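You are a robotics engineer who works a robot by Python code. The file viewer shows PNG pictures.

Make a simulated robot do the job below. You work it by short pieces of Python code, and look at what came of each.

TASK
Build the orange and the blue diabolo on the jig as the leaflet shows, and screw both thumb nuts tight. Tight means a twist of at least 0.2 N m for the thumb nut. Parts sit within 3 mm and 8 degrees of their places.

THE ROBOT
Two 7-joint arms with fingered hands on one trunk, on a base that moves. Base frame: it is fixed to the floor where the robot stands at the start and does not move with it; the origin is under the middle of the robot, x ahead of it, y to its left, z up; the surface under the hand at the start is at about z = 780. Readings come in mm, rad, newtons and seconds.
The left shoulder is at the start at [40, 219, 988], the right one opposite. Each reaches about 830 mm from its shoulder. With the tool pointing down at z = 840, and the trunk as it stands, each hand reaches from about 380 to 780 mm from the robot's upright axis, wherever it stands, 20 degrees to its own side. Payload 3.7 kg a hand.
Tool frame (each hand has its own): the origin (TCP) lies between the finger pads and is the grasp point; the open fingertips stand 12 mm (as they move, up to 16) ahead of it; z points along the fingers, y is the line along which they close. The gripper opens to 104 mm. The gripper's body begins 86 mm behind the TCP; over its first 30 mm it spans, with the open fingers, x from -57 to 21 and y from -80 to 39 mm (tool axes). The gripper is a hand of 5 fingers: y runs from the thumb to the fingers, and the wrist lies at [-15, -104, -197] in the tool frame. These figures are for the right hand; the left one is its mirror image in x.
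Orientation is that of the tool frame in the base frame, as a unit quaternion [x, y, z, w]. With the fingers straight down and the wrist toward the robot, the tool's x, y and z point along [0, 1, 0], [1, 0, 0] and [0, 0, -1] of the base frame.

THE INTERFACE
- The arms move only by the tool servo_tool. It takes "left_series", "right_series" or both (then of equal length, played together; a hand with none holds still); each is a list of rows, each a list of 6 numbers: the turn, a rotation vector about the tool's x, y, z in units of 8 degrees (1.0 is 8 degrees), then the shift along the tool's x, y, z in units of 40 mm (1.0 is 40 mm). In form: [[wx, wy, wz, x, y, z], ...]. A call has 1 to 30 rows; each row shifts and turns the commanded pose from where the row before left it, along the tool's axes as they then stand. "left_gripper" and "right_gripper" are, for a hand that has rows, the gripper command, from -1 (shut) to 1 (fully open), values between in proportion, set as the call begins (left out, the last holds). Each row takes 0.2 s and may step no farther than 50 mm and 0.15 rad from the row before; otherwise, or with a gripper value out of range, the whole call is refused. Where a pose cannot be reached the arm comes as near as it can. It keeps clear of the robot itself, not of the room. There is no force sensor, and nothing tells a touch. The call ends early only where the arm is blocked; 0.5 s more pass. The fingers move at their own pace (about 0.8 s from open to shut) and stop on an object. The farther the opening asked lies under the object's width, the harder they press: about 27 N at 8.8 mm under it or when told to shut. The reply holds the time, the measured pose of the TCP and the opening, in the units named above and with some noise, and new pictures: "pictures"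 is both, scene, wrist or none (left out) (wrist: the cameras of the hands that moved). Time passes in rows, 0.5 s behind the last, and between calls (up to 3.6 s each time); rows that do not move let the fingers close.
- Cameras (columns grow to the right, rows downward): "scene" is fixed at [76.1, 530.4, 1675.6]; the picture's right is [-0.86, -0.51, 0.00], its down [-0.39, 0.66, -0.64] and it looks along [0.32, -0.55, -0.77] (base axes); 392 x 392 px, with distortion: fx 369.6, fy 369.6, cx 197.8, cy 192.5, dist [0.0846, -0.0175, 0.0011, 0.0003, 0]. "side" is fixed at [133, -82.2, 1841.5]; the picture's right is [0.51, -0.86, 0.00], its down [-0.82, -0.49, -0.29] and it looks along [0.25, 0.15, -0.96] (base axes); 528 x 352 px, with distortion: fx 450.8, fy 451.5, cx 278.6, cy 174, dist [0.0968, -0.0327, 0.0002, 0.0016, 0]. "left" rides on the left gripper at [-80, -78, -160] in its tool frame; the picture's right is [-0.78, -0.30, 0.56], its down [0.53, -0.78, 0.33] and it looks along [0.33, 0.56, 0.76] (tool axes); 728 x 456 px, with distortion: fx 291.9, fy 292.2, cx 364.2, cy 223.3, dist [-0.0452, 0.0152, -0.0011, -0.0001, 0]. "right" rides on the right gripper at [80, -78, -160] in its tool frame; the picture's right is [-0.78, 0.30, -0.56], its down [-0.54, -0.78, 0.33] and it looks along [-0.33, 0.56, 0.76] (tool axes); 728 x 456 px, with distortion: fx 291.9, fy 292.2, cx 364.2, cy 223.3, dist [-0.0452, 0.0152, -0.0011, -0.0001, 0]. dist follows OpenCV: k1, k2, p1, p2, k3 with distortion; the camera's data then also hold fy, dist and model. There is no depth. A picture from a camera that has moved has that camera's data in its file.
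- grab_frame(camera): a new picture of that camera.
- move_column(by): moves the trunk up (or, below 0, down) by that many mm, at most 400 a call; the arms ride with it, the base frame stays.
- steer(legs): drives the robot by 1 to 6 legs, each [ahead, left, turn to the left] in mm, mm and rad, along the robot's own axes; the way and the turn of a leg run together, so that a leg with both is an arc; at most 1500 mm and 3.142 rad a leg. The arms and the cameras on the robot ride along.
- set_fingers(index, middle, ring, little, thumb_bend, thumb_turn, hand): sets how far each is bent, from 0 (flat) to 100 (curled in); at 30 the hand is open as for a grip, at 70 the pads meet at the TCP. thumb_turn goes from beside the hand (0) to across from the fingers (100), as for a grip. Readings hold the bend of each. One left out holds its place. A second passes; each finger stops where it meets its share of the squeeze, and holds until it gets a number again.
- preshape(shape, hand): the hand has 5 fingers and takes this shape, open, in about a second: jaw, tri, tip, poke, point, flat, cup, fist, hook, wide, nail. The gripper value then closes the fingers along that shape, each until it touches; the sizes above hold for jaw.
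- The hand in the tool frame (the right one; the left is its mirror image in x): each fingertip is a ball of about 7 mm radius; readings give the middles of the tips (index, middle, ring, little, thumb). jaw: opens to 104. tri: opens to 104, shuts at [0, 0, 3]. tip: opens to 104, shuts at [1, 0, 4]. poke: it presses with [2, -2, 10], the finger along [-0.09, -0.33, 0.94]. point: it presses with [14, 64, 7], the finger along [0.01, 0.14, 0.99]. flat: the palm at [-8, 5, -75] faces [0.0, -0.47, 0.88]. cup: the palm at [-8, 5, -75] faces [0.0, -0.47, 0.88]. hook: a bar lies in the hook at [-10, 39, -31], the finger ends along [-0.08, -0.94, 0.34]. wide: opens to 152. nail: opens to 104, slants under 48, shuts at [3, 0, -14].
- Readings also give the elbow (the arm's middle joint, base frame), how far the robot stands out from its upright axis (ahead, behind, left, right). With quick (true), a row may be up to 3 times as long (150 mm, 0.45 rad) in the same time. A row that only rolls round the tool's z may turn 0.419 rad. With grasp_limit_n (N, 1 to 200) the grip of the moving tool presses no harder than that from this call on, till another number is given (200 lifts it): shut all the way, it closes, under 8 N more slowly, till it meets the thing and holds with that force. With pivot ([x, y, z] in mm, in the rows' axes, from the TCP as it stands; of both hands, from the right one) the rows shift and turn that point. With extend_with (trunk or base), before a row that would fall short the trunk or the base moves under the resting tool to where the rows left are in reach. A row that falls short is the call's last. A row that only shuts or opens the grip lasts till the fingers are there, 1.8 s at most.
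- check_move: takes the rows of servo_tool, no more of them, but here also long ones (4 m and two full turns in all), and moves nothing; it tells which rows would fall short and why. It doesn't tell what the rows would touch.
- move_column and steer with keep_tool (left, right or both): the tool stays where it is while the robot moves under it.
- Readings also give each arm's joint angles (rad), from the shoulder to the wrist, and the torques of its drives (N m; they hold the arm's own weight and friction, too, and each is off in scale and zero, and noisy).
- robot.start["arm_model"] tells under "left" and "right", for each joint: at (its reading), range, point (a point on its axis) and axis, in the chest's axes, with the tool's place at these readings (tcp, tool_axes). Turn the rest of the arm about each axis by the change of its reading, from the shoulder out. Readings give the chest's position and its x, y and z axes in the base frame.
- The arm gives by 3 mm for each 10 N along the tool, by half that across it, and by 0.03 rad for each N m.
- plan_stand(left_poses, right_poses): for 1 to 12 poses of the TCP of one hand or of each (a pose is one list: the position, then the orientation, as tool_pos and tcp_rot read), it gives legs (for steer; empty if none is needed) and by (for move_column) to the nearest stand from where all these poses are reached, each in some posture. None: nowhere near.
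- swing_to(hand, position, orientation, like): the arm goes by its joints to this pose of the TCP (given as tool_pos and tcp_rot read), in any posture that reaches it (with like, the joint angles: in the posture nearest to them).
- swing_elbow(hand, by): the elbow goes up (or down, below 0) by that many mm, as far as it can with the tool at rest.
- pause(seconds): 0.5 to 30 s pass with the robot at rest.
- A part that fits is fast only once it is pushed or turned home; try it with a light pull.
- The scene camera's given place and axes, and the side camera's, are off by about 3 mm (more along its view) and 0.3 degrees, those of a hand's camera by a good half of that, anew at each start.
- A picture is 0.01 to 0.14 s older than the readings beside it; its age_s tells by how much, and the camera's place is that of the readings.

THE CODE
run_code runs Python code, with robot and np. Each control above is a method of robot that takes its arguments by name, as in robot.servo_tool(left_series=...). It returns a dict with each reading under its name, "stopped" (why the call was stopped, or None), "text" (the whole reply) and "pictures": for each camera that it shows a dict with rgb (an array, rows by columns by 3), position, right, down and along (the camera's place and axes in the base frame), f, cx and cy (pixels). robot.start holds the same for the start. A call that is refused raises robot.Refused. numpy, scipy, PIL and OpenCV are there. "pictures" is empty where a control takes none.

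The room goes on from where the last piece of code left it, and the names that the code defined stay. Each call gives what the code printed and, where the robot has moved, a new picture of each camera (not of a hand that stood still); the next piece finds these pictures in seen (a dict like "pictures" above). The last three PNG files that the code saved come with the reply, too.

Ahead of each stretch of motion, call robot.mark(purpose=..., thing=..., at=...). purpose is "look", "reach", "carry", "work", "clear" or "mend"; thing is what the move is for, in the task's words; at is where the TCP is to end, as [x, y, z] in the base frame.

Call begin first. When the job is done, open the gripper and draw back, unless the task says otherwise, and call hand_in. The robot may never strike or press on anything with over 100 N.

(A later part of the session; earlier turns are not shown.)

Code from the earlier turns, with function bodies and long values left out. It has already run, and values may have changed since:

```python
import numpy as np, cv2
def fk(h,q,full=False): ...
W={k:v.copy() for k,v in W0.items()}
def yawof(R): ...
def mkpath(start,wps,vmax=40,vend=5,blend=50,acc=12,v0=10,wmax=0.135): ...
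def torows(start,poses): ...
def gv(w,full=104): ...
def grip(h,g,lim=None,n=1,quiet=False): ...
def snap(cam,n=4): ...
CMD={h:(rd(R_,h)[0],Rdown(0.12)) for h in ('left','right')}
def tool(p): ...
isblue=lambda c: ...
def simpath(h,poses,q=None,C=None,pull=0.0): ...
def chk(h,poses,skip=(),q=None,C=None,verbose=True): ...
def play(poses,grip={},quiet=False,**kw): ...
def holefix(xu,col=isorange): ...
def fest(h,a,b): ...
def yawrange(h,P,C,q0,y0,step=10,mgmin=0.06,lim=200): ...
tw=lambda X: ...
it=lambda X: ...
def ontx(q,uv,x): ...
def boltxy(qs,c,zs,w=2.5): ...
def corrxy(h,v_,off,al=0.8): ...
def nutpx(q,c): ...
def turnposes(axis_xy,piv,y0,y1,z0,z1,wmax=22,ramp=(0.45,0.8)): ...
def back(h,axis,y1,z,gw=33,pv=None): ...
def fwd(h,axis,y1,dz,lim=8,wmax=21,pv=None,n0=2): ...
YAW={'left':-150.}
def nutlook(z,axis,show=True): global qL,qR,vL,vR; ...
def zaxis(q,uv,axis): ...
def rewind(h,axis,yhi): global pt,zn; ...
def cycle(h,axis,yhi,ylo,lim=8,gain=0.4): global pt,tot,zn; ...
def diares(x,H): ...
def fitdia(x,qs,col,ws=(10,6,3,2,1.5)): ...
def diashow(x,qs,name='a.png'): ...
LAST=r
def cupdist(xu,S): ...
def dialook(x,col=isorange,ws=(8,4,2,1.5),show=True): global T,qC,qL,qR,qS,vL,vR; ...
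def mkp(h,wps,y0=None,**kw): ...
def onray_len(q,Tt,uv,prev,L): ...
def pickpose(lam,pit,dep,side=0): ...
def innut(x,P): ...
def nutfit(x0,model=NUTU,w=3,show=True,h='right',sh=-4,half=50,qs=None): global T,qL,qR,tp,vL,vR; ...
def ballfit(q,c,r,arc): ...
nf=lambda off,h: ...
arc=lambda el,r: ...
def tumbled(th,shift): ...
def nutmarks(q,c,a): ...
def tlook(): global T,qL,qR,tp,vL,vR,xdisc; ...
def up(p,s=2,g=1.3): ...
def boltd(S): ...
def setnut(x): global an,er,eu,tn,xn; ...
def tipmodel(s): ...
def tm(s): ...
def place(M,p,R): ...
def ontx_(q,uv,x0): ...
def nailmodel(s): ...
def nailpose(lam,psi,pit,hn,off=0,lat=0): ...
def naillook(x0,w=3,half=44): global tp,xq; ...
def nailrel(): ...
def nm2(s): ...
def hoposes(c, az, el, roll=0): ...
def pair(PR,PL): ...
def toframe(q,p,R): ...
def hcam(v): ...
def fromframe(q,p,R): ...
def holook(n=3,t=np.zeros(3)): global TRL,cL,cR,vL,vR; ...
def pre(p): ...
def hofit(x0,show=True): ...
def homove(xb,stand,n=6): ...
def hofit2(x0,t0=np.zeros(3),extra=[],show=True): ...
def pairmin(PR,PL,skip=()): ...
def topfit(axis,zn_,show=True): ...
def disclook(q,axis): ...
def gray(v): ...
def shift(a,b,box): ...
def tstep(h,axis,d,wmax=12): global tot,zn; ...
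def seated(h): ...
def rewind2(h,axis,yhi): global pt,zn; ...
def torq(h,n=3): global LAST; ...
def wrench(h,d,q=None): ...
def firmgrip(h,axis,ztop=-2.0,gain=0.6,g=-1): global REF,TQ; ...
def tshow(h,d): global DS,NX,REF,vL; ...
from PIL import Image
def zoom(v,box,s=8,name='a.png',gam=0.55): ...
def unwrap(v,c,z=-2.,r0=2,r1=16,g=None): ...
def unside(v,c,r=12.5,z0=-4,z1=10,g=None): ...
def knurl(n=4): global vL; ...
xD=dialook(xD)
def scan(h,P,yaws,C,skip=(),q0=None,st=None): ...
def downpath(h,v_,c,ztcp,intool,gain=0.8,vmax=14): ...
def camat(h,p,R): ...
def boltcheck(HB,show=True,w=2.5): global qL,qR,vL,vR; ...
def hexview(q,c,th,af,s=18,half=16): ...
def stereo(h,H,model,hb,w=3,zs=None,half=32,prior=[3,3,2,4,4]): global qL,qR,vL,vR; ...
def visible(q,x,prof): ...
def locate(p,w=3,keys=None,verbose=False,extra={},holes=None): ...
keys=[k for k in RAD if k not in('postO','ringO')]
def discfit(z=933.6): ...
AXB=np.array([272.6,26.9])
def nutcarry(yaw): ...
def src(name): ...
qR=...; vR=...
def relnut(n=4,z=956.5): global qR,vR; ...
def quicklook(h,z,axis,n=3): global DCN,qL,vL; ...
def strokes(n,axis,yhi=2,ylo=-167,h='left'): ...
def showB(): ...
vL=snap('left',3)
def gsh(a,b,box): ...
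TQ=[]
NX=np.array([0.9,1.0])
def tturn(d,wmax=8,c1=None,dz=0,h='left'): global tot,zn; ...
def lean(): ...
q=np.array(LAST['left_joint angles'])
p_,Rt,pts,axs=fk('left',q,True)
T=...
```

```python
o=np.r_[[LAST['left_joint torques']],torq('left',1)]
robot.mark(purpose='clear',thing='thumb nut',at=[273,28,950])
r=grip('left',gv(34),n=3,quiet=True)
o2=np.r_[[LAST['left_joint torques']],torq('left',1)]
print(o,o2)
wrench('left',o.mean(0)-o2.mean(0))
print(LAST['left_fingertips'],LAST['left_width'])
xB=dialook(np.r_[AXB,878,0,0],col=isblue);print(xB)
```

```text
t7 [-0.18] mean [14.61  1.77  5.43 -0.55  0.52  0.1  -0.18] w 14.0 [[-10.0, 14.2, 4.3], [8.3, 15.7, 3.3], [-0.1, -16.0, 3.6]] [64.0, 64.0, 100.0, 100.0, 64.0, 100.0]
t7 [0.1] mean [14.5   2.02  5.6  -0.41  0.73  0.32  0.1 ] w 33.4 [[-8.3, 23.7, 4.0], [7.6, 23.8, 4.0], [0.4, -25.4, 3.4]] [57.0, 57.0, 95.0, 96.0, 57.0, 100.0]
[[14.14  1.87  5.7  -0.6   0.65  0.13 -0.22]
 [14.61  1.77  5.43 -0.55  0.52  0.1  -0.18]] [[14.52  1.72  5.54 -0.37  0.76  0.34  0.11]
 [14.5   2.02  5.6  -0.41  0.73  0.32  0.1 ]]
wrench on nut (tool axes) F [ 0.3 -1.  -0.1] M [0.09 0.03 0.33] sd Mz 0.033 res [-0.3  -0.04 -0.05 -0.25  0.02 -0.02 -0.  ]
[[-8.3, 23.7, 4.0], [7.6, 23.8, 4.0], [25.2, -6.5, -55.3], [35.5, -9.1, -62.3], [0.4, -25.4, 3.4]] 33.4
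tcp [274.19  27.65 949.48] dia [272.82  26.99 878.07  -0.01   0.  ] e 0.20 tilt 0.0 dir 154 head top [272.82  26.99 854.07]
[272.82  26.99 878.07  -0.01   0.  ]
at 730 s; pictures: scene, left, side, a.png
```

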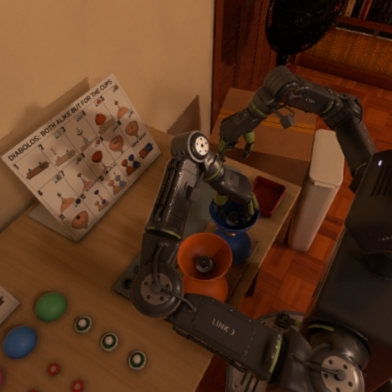

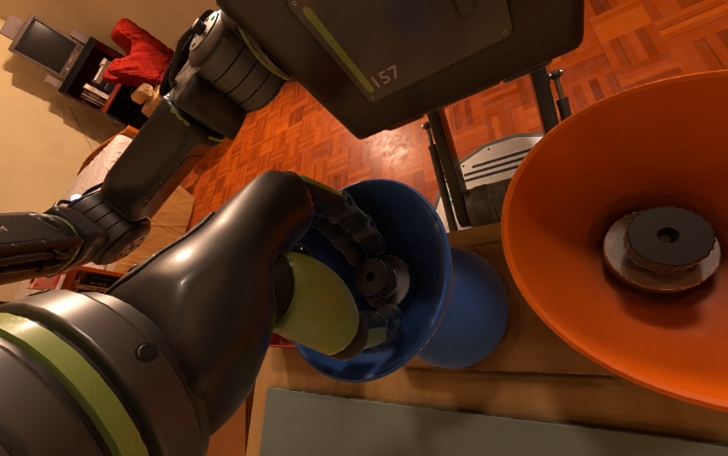

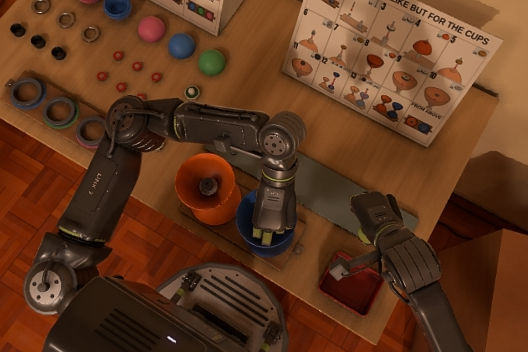

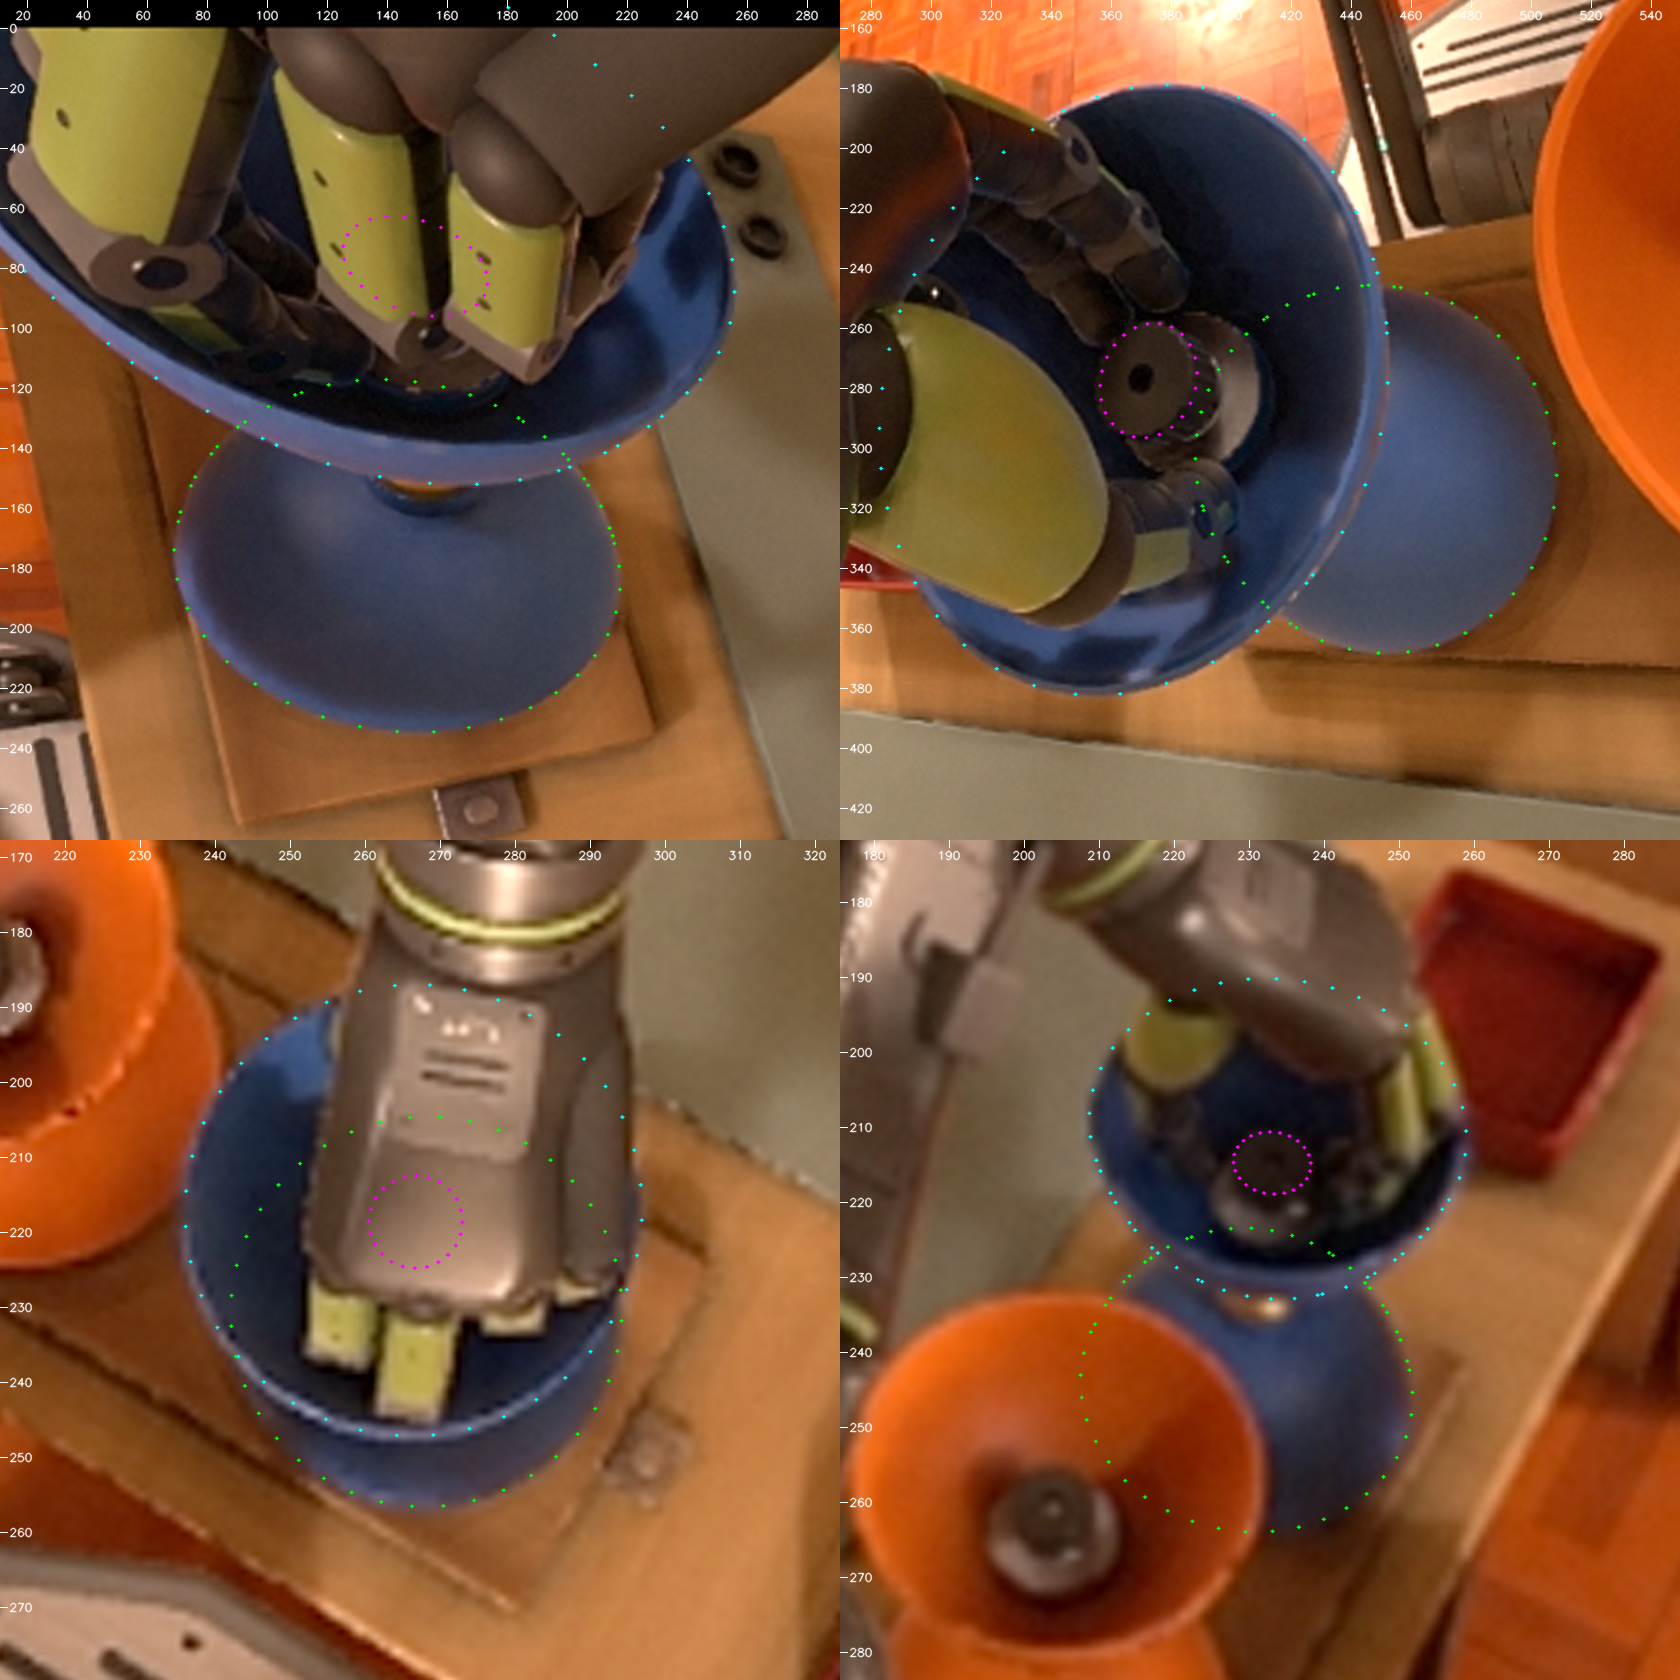

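```python
v=snap('right',10)
im=zoom(v,(350,0,650,250),5,None,gam=0.8)
Image.fromarray(im).rotate(-62,resample=Image.BICUBIC,expand=False).save('a.png')
vs=snap('side',10)
Image.fromarray(zoom(vs,(275,0,510,155),6,None,gam=0.7)).save('b.png')
print({k:np.round(W[k],0).tolist() for k in W})
```

```text
{'blueDome': [559.0, 98.0, 841.0], 'orDome': [571.0, 274.0, 841.0], 'orUp': [568.0, -71.0, 794.0], 'nut2': [456.0, 82.0, 804.0], 'nut1': [460.0, 135.0, 804.0], 'w1': [447.0, 14.0, 796.0], 'w2': [454.0, -73.0, 796.0], 'w3': [456.0, -134.0, 796.0], 'w4': [454.0, -197.0, 796.0], 'cf1': [393.0, 45.0, 797.0], 'cf2': [395.0, -33.0, 797.0], 'cd1': [405.0, 152.0, 793.0], 'sp1': [409.0, -139.0, 802.0], 'sp2': [409.0, -227.0, 802.0], 'sw1': [399.0, 248.0, 798.0], 'sw2': [399.0, 204.0, 798.0], 'b1tip': [452.0, 249.0, 881.0], 'b2tip': [451.0, 205.0, 884.0], 'b1head': [451.0, 250.0, 798.0], 'b2head': [452.0, 204.0, 798.0], 'matc1': [371.0, 278.0, 788.0], 'matc2': [481.0, -256.0, 788.0], 'matc3': [374.0, -256.0, 788.0], 'jigc1': [335.0, 237.0, 788.0], 'jigc2': [335.0, -37.0, 785.0], 'postO': [272.0, 171.0, 853.0], 'postB': [273.0, 27.0, 853.0], 'ringO': [272.0, 171.0, 790.0], 'ringB': [273.0, 27.0, 790.0], 'cd2': [389.0, 100.0, 793.0], 'blUp': [567.0, -215.0, 794.0], 'leafBL': [652.0, 219.0, 788.0], 'leafTR': [802.0, -198.0, 1044.0], 'b1': [452.0, 249.0, 797.0], 'b2': [452.0, 204.0, 797.0], 'discO': [272.0, 171.0, 863.0], 'bossO': [272.0, 171.0, 879.0], 'disc2O': [272.0, 171.0, 934.0], 'sw1m': [416.0, 258.0, 791.0]}
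at 730 s; pictures: a.png, b.png
```

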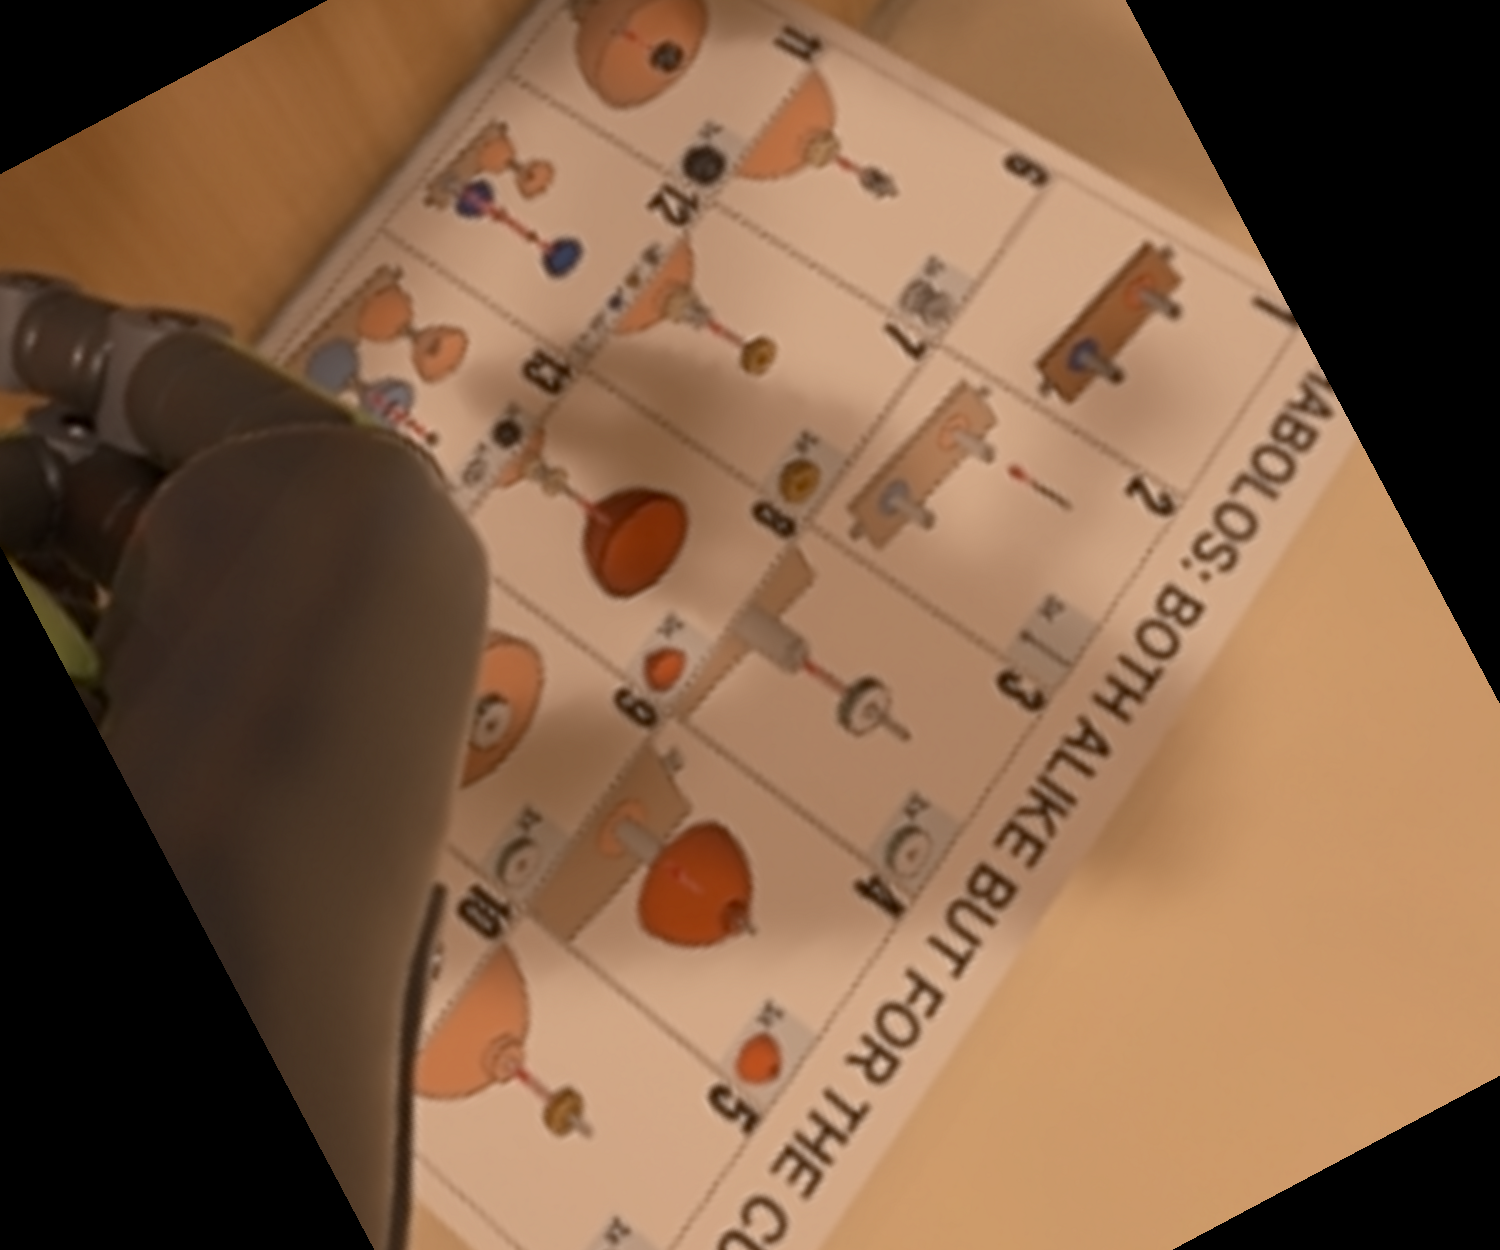

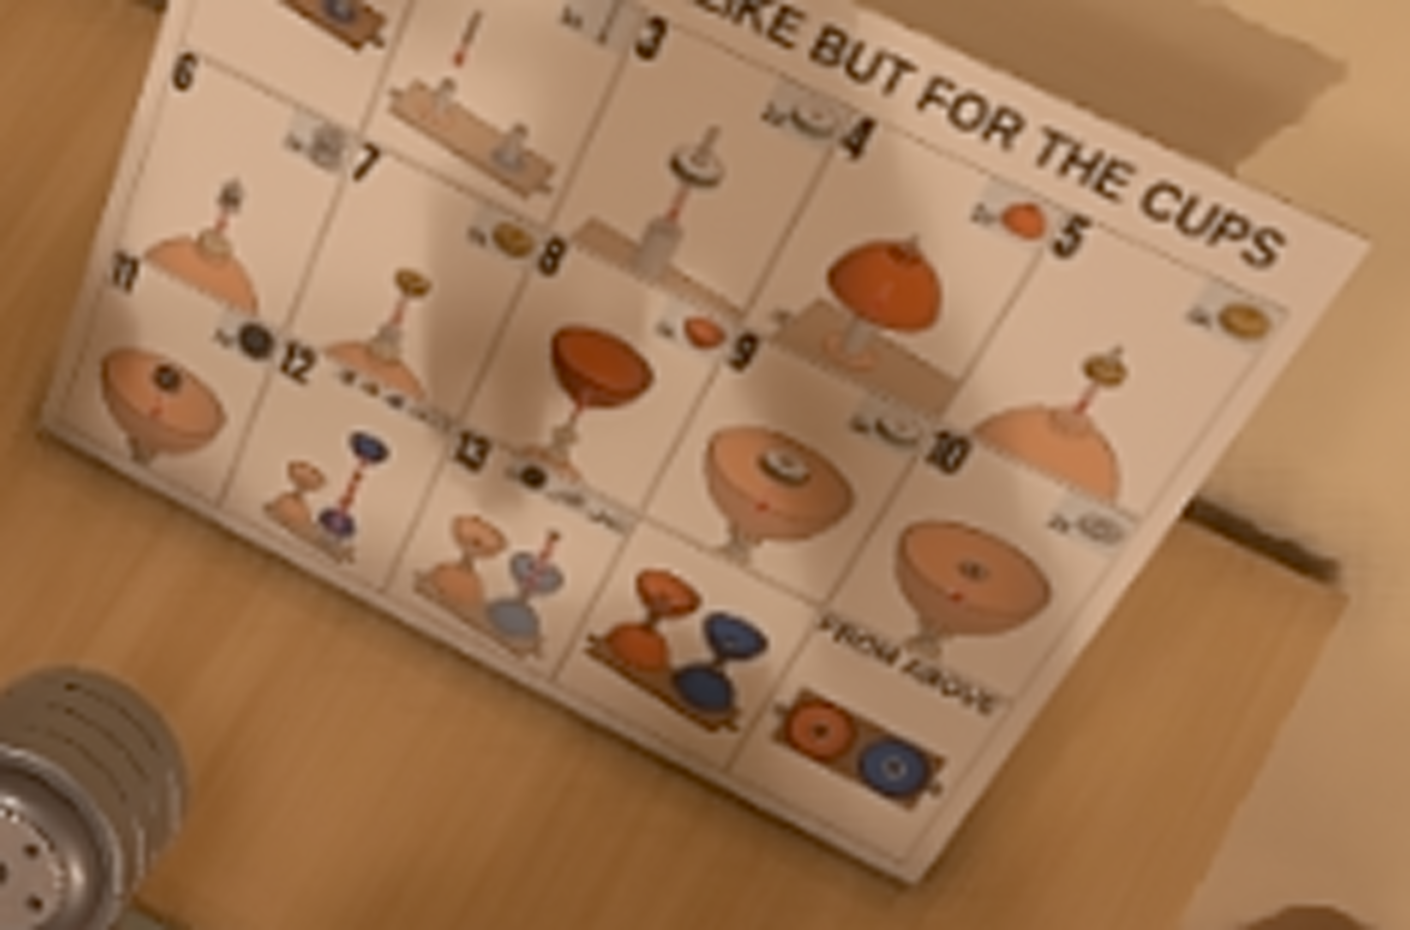

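```python
p0,R=CMD['left'];y0=YAW['left']
up1=[(p0+[0,0,z],R) for z in (5,16,34,56,76,90)]
chk('left',up1)
pl=mkpath(up1[-1],[(np.array([275,70,1085.]),-150,45),(np.array([310,340,1100.]),-90)],vmax=36,v0=14)
w_,sim=chk('left',up1+pl)
pr=mkpath(CMD['right'],[(np.array([340,-260,1060.]),44)],vmax=20)
pr=pr+[pr[-1]]*max(0,len(pl)-len(pr));print(len(pl),len(pr))
print(pairmin([CMD['right']]*6+pr,up1+pl))
print(robot.check_move(left_series=torows(CMD['left'],up1+pl))['text'][:300])
print(robot.check_move(right_series=torows(CMD['right'],pr))['text'][:300])
for p,R_ in pl: print(p.round(),round(yawof(R_)),end=' | ')
```

```text
left rows 6 ikerr 0.0 margin 0.11 {'B': (6, 0, 43), 'O': (56, 0, 5), 'arm': (72,), 'table': (149, 0, 4)}
left rows 18 ikerr 0.0 margin 0.09 {'B': (6, 0, 43), 'O': (56, 0, 5), 'arm': (72,), 'table': (149, 0, 4)}
12 12
rows 18 arms 72 R 108 table L 6 B margins 0.00 0.09 ik 34.8 steps [0.   0.13]
(np.float64(5.850000000000023), np.float64(0.13215258296023533))
every row is in reach
left fingertips at the last pose, as now bent (base frame): [[302.0, 315.0, 1095.0], [319.0, 315.0, 1095.0], [336.0, 346.0, 1155.0], [347.0, 347.0, 1161.0], [312.0, 364.0, 1096.0]]
right hand would fall short: row 5, 6, 7, 8, 9 (row 5: joint 6, 7 at its end (1 is at the shoulder); short by 10.0 mm and 0.0 rad; another posture of the arm reaches the last pose; with extend_with the robot looks for a place from which the rows are in reach)
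right fingertips at the last pose, as no
[ 274.   42. 1054.] -155 | [ 275.   65. 1075.] -151 | [ 279.   98. 1086.] -144 | [ 283.  132. 1088.] -136 | [ 287.  166. 1090.] -129 | [ 292.  200. 1092.] -121 | [ 296.  234. 1094.] -114 | [ 301.  268. 1096.] -106 | [ 304.  296. 1098.] -100 | [ 307.  317. 1099.] -95 | [ 309.  332. 1100.] -92 | [ 310.  340. 1100.] -90 |
at 730 s; pictures: scene, side
```

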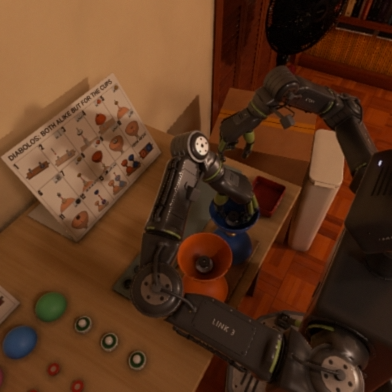

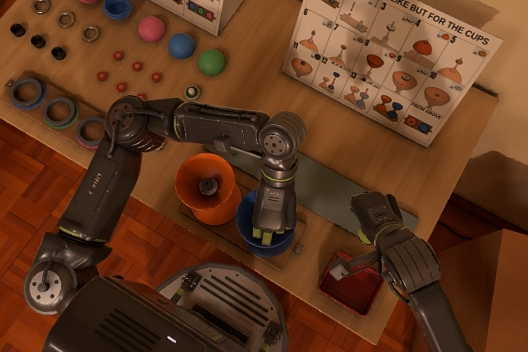

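```python
for P,y in [((340,-260,1060),20),((340,-260,1040),10),((360,-250,1030),20),((370,-240,1020),30),((380,-230,1010),35),((350,-250,1030),0)]:
    pr=mkpath(CMD['right'],[(np.array(P,float),y)],vmax=20)
    s=simpath('right',pr);print(P,y,len(pr),'margin %.2f'%min(a[2] for a in s),robot.check_move(right_series=torows(CMD['right'],pr))['text'][:60].split('\n')[0])
```

```text
(340, -260, 1060) 20 9 margin 0.13 every row is in reach
(340, -260, 1040) 10 9 margin 0.15 every row is in reach
(360, -250, 1030) 20 8 margin 0.13 every row is in reach
(370, -240, 1020) 30 7 margin 0.04 every row is in reach
(380, -230, 1010) 35 7 margin 0.00 right hand would fall short: row 6, 7 (row 6: joint 7 at its
(350, -250, 1030) 0 8 margin 0.17 every row is in reach
at 730 s; pictures: scene, side
```

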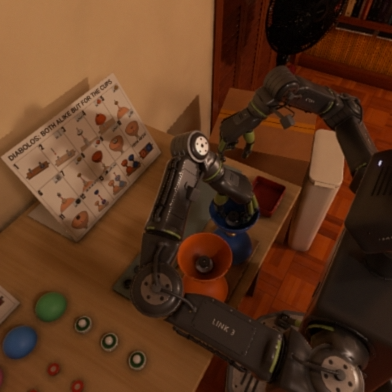

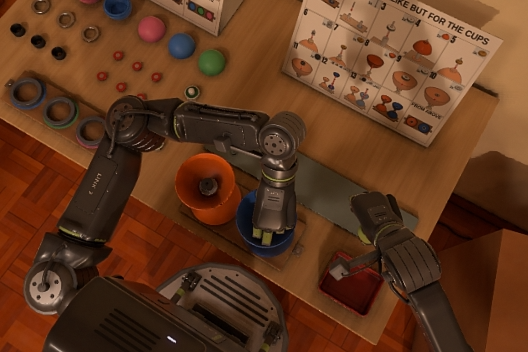

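```python
robot.mark(purpose='clear',thing='blue diabolo',at=[310,340,1100])
play({'left':up1})
print(relnut(4,952.2));qRa=qR
vL=snap('left',2);vLa=vL
pl=mkpath(CMD['left'],[(np.array([275,70,1085.]),-150,45),(np.array([310,340,1100.]),-90)],vmax=36,v0=14)
pr=mkpath(CMD['right'],[(np.array([340,-260,1060.]),20)],vmax=15)
pr=pr+[pr[-1]]*max(0,len(pl)-len(pr));pl=pl+[pl[-1]]*max(0,len(pr)-len(pl))
play({'left':pl,'right':pr},{'left':1,'right':1})
Image.fromarray(np.hstack([zoom(vR,(0,0,300,300),3,None),zoom(vLa,(330,130,728,430),3,None)])).save('b.png')
```

```text
left pos [ 273.6   27.1 1038.8] yaw -158.2 tilt [-0.13 -0.19] err [ 0.03 -1.65 -1.05] w 33.4 q [ 1.93  0.1  -1.23  1.22  2.49 -1.9  -1.24]
   tips [[-8.3, 23.7, 4.0], [7.6, 23.8, 4.0], [25.2, -6.5, -55.3], [35.5, -9.1, -62.3], [0.4, -25.4, 3.4]] bend [57.0, 57.0, 95.0, 96.0, 57.0, 100.0]
(array([271.46,  26.31]), array([272.27,  27.17]), array([150.62,  77.59]), np.float64(952.6097813466522), np.float64(951.5102131827836))
left pos [ 311.7  338.7 1099.5] yaw -90.3 tilt [ 0.23 -0.  ] err [ 1.7 -1.3 -0.5] w 95.1 q [ 2.11  0.99 -1.28  1.4   2.38 -1.9  -0.71]
   tips [[-8.9, 59.5, 3.1], [8.2, 59.5, 4.1], [25.2, -6.5, -55.3], [35.5, -9.1, -62.3], [0.2, -59.2, 0.5]] bend [31.0, 30.0, 95.0, 96.0, 34.0, 97.0]
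right pos [ 339.6 -259.1 1059.3] yaw 20.0 tilt [0. 0.] err [-0.4  0.9 -0.7] w 101.6 q [ 1.79  1.15 -0.85  1.79 -1.47  1.83 -2.8 ]
   tips [[-0.4, 57.8, 2.9], [-9.6, -3.3, -47.4], [-24.7, -6.8, -55.6], [-36.8, -7.9, -61.5], [1.2, -58.9, 2.1]] bend [31.0, 93.0, 95.0, 96.0, 32.0, 97.0]
at 735 s; pictures: scene, right, left, side
```

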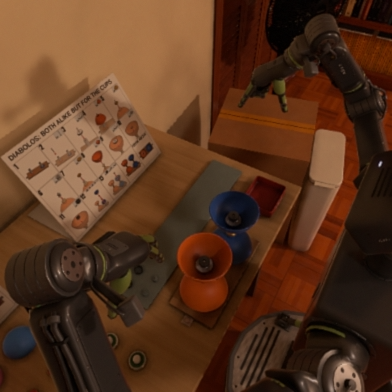

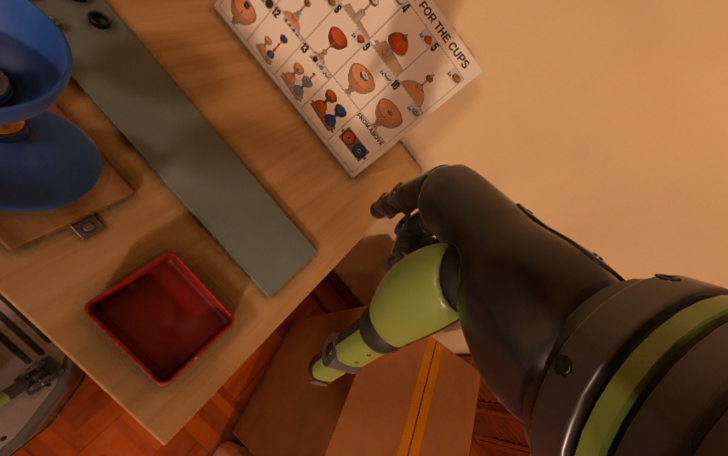

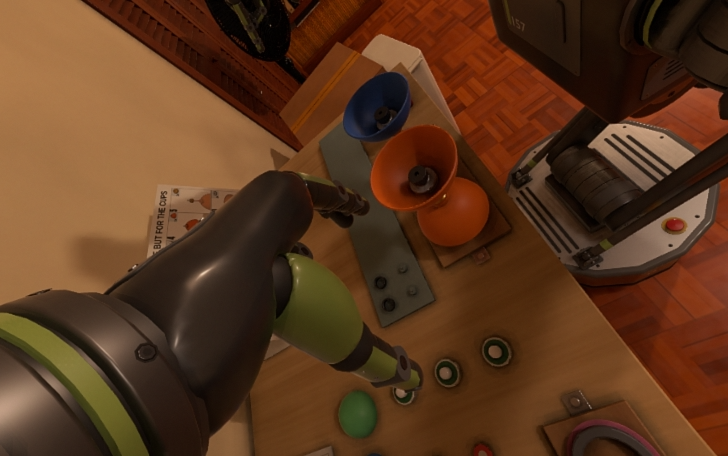

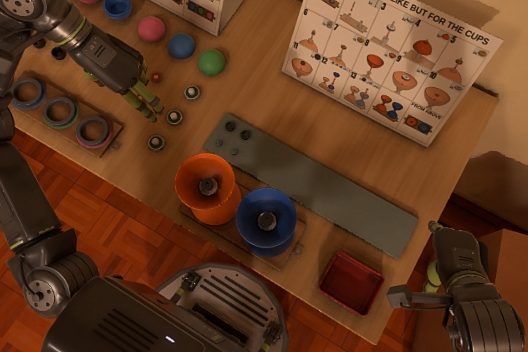

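```python
xB=dialook(np.r_[AXB,878,0,0],col=isblue,show=False);xO=dialook(xD,show=False)
print('blue',xB,'post',W['postB'],'orange',xO,'post',W['postO'])
vs=snap('side',8);v0=robot.start['pictures']
Image.fromarray(np.vstack([zoom(v0['side'],(0,0,528,352),2,None,gam=0.7),zoom(vs,(0,0,528,352),2,None,gam=0.7)])).save('a.png')
vl=snap('left',6)
Image.fromarray(np.hstack([zoom(vR,(40,0,290,250),3.6,None),zoom(vl,(310,50,560,300),3.6,None)])).save('b.png')
```

```text
tcp [ 311.9   337.97 1098.57] dia [272.79  27.13 878.11  -0.31   0.09] e 0.30 tilt 0.3 dir 163 head top [272.92  27.1  854.11]
tcp [ 311.84  337.93 1098.59] dia [271.54 171.   878.97  -0.25  -0.2 ] e 0.18 tilt 0.3 dir -141 head top [271.64 171.08 854.97]
blue [272.79  27.13 878.11  -0.31   0.09] post [272.64  26.84 853.35] orange [271.54 171.   878.97  -0.25  -0.2 ] post [272.48 170.65 853.35]
at 749 s; pictures: a.png, b.png
```

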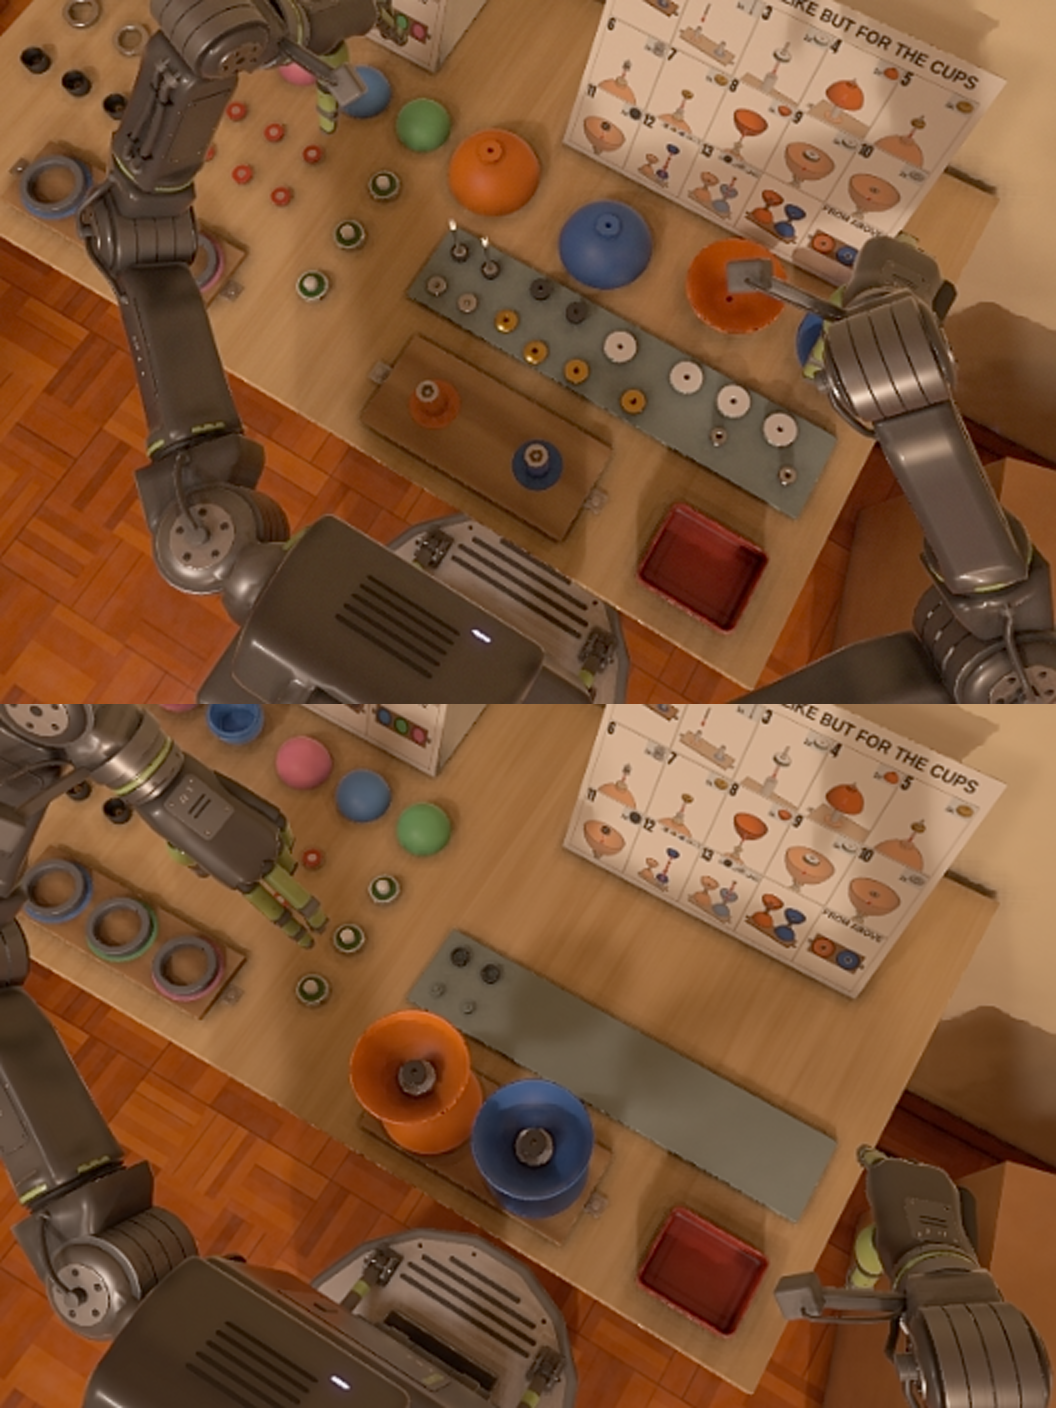

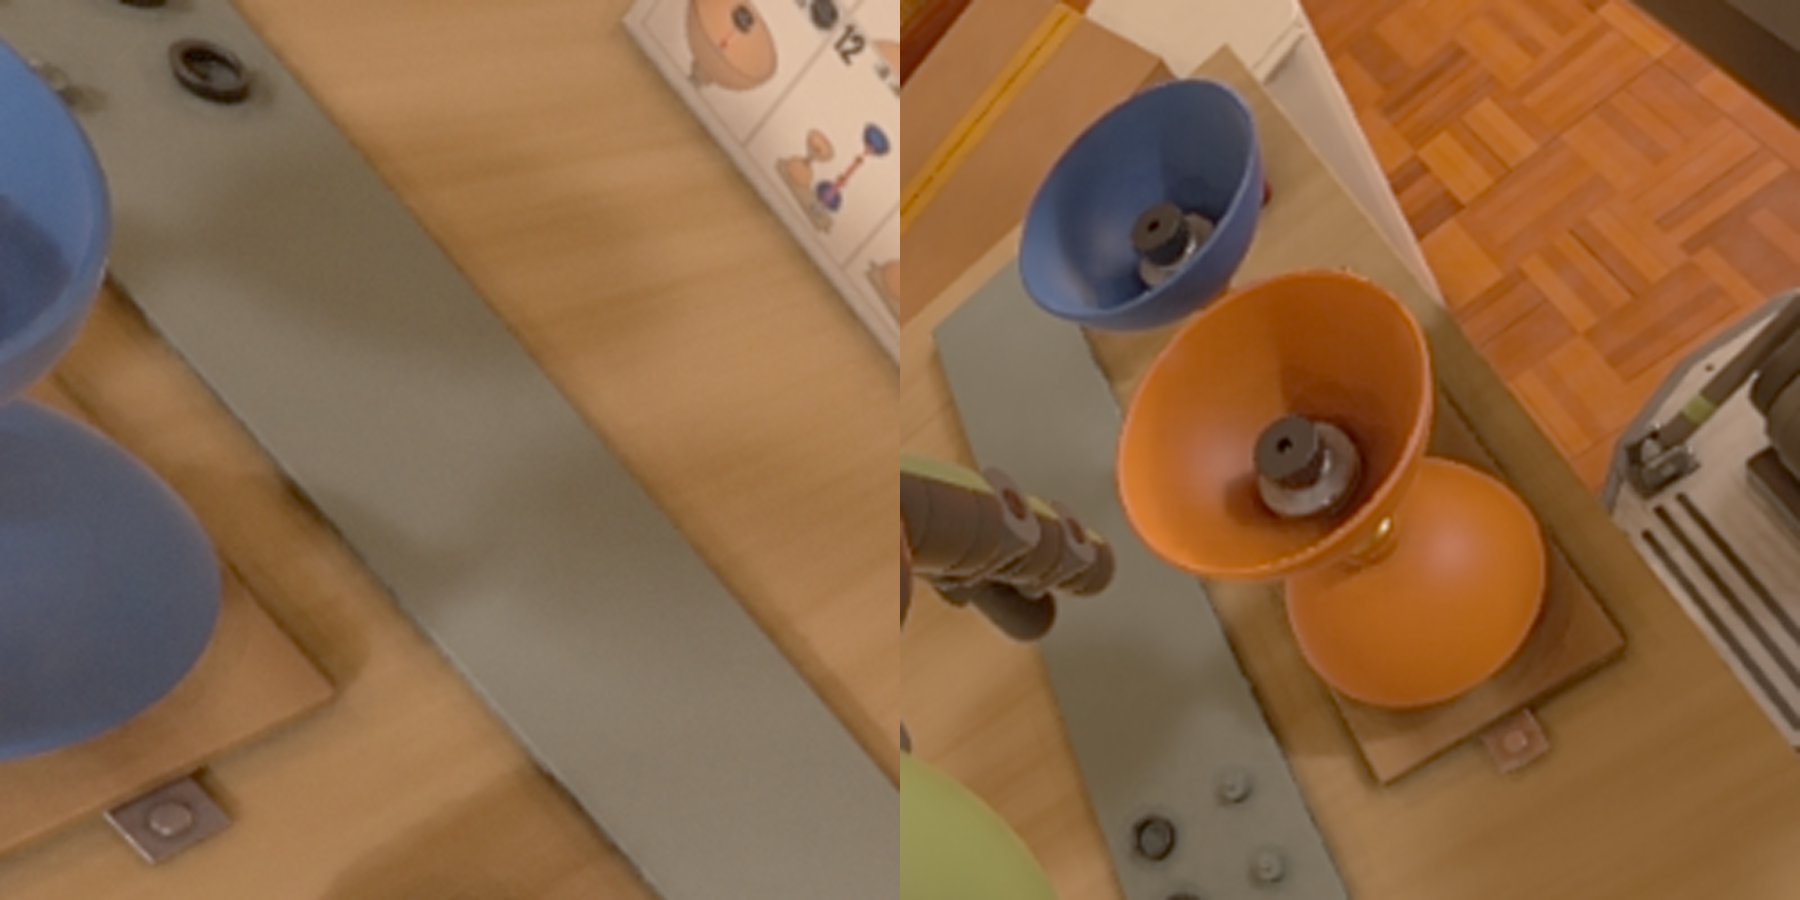

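Request:
hand_in()

```text
Handed in.
```

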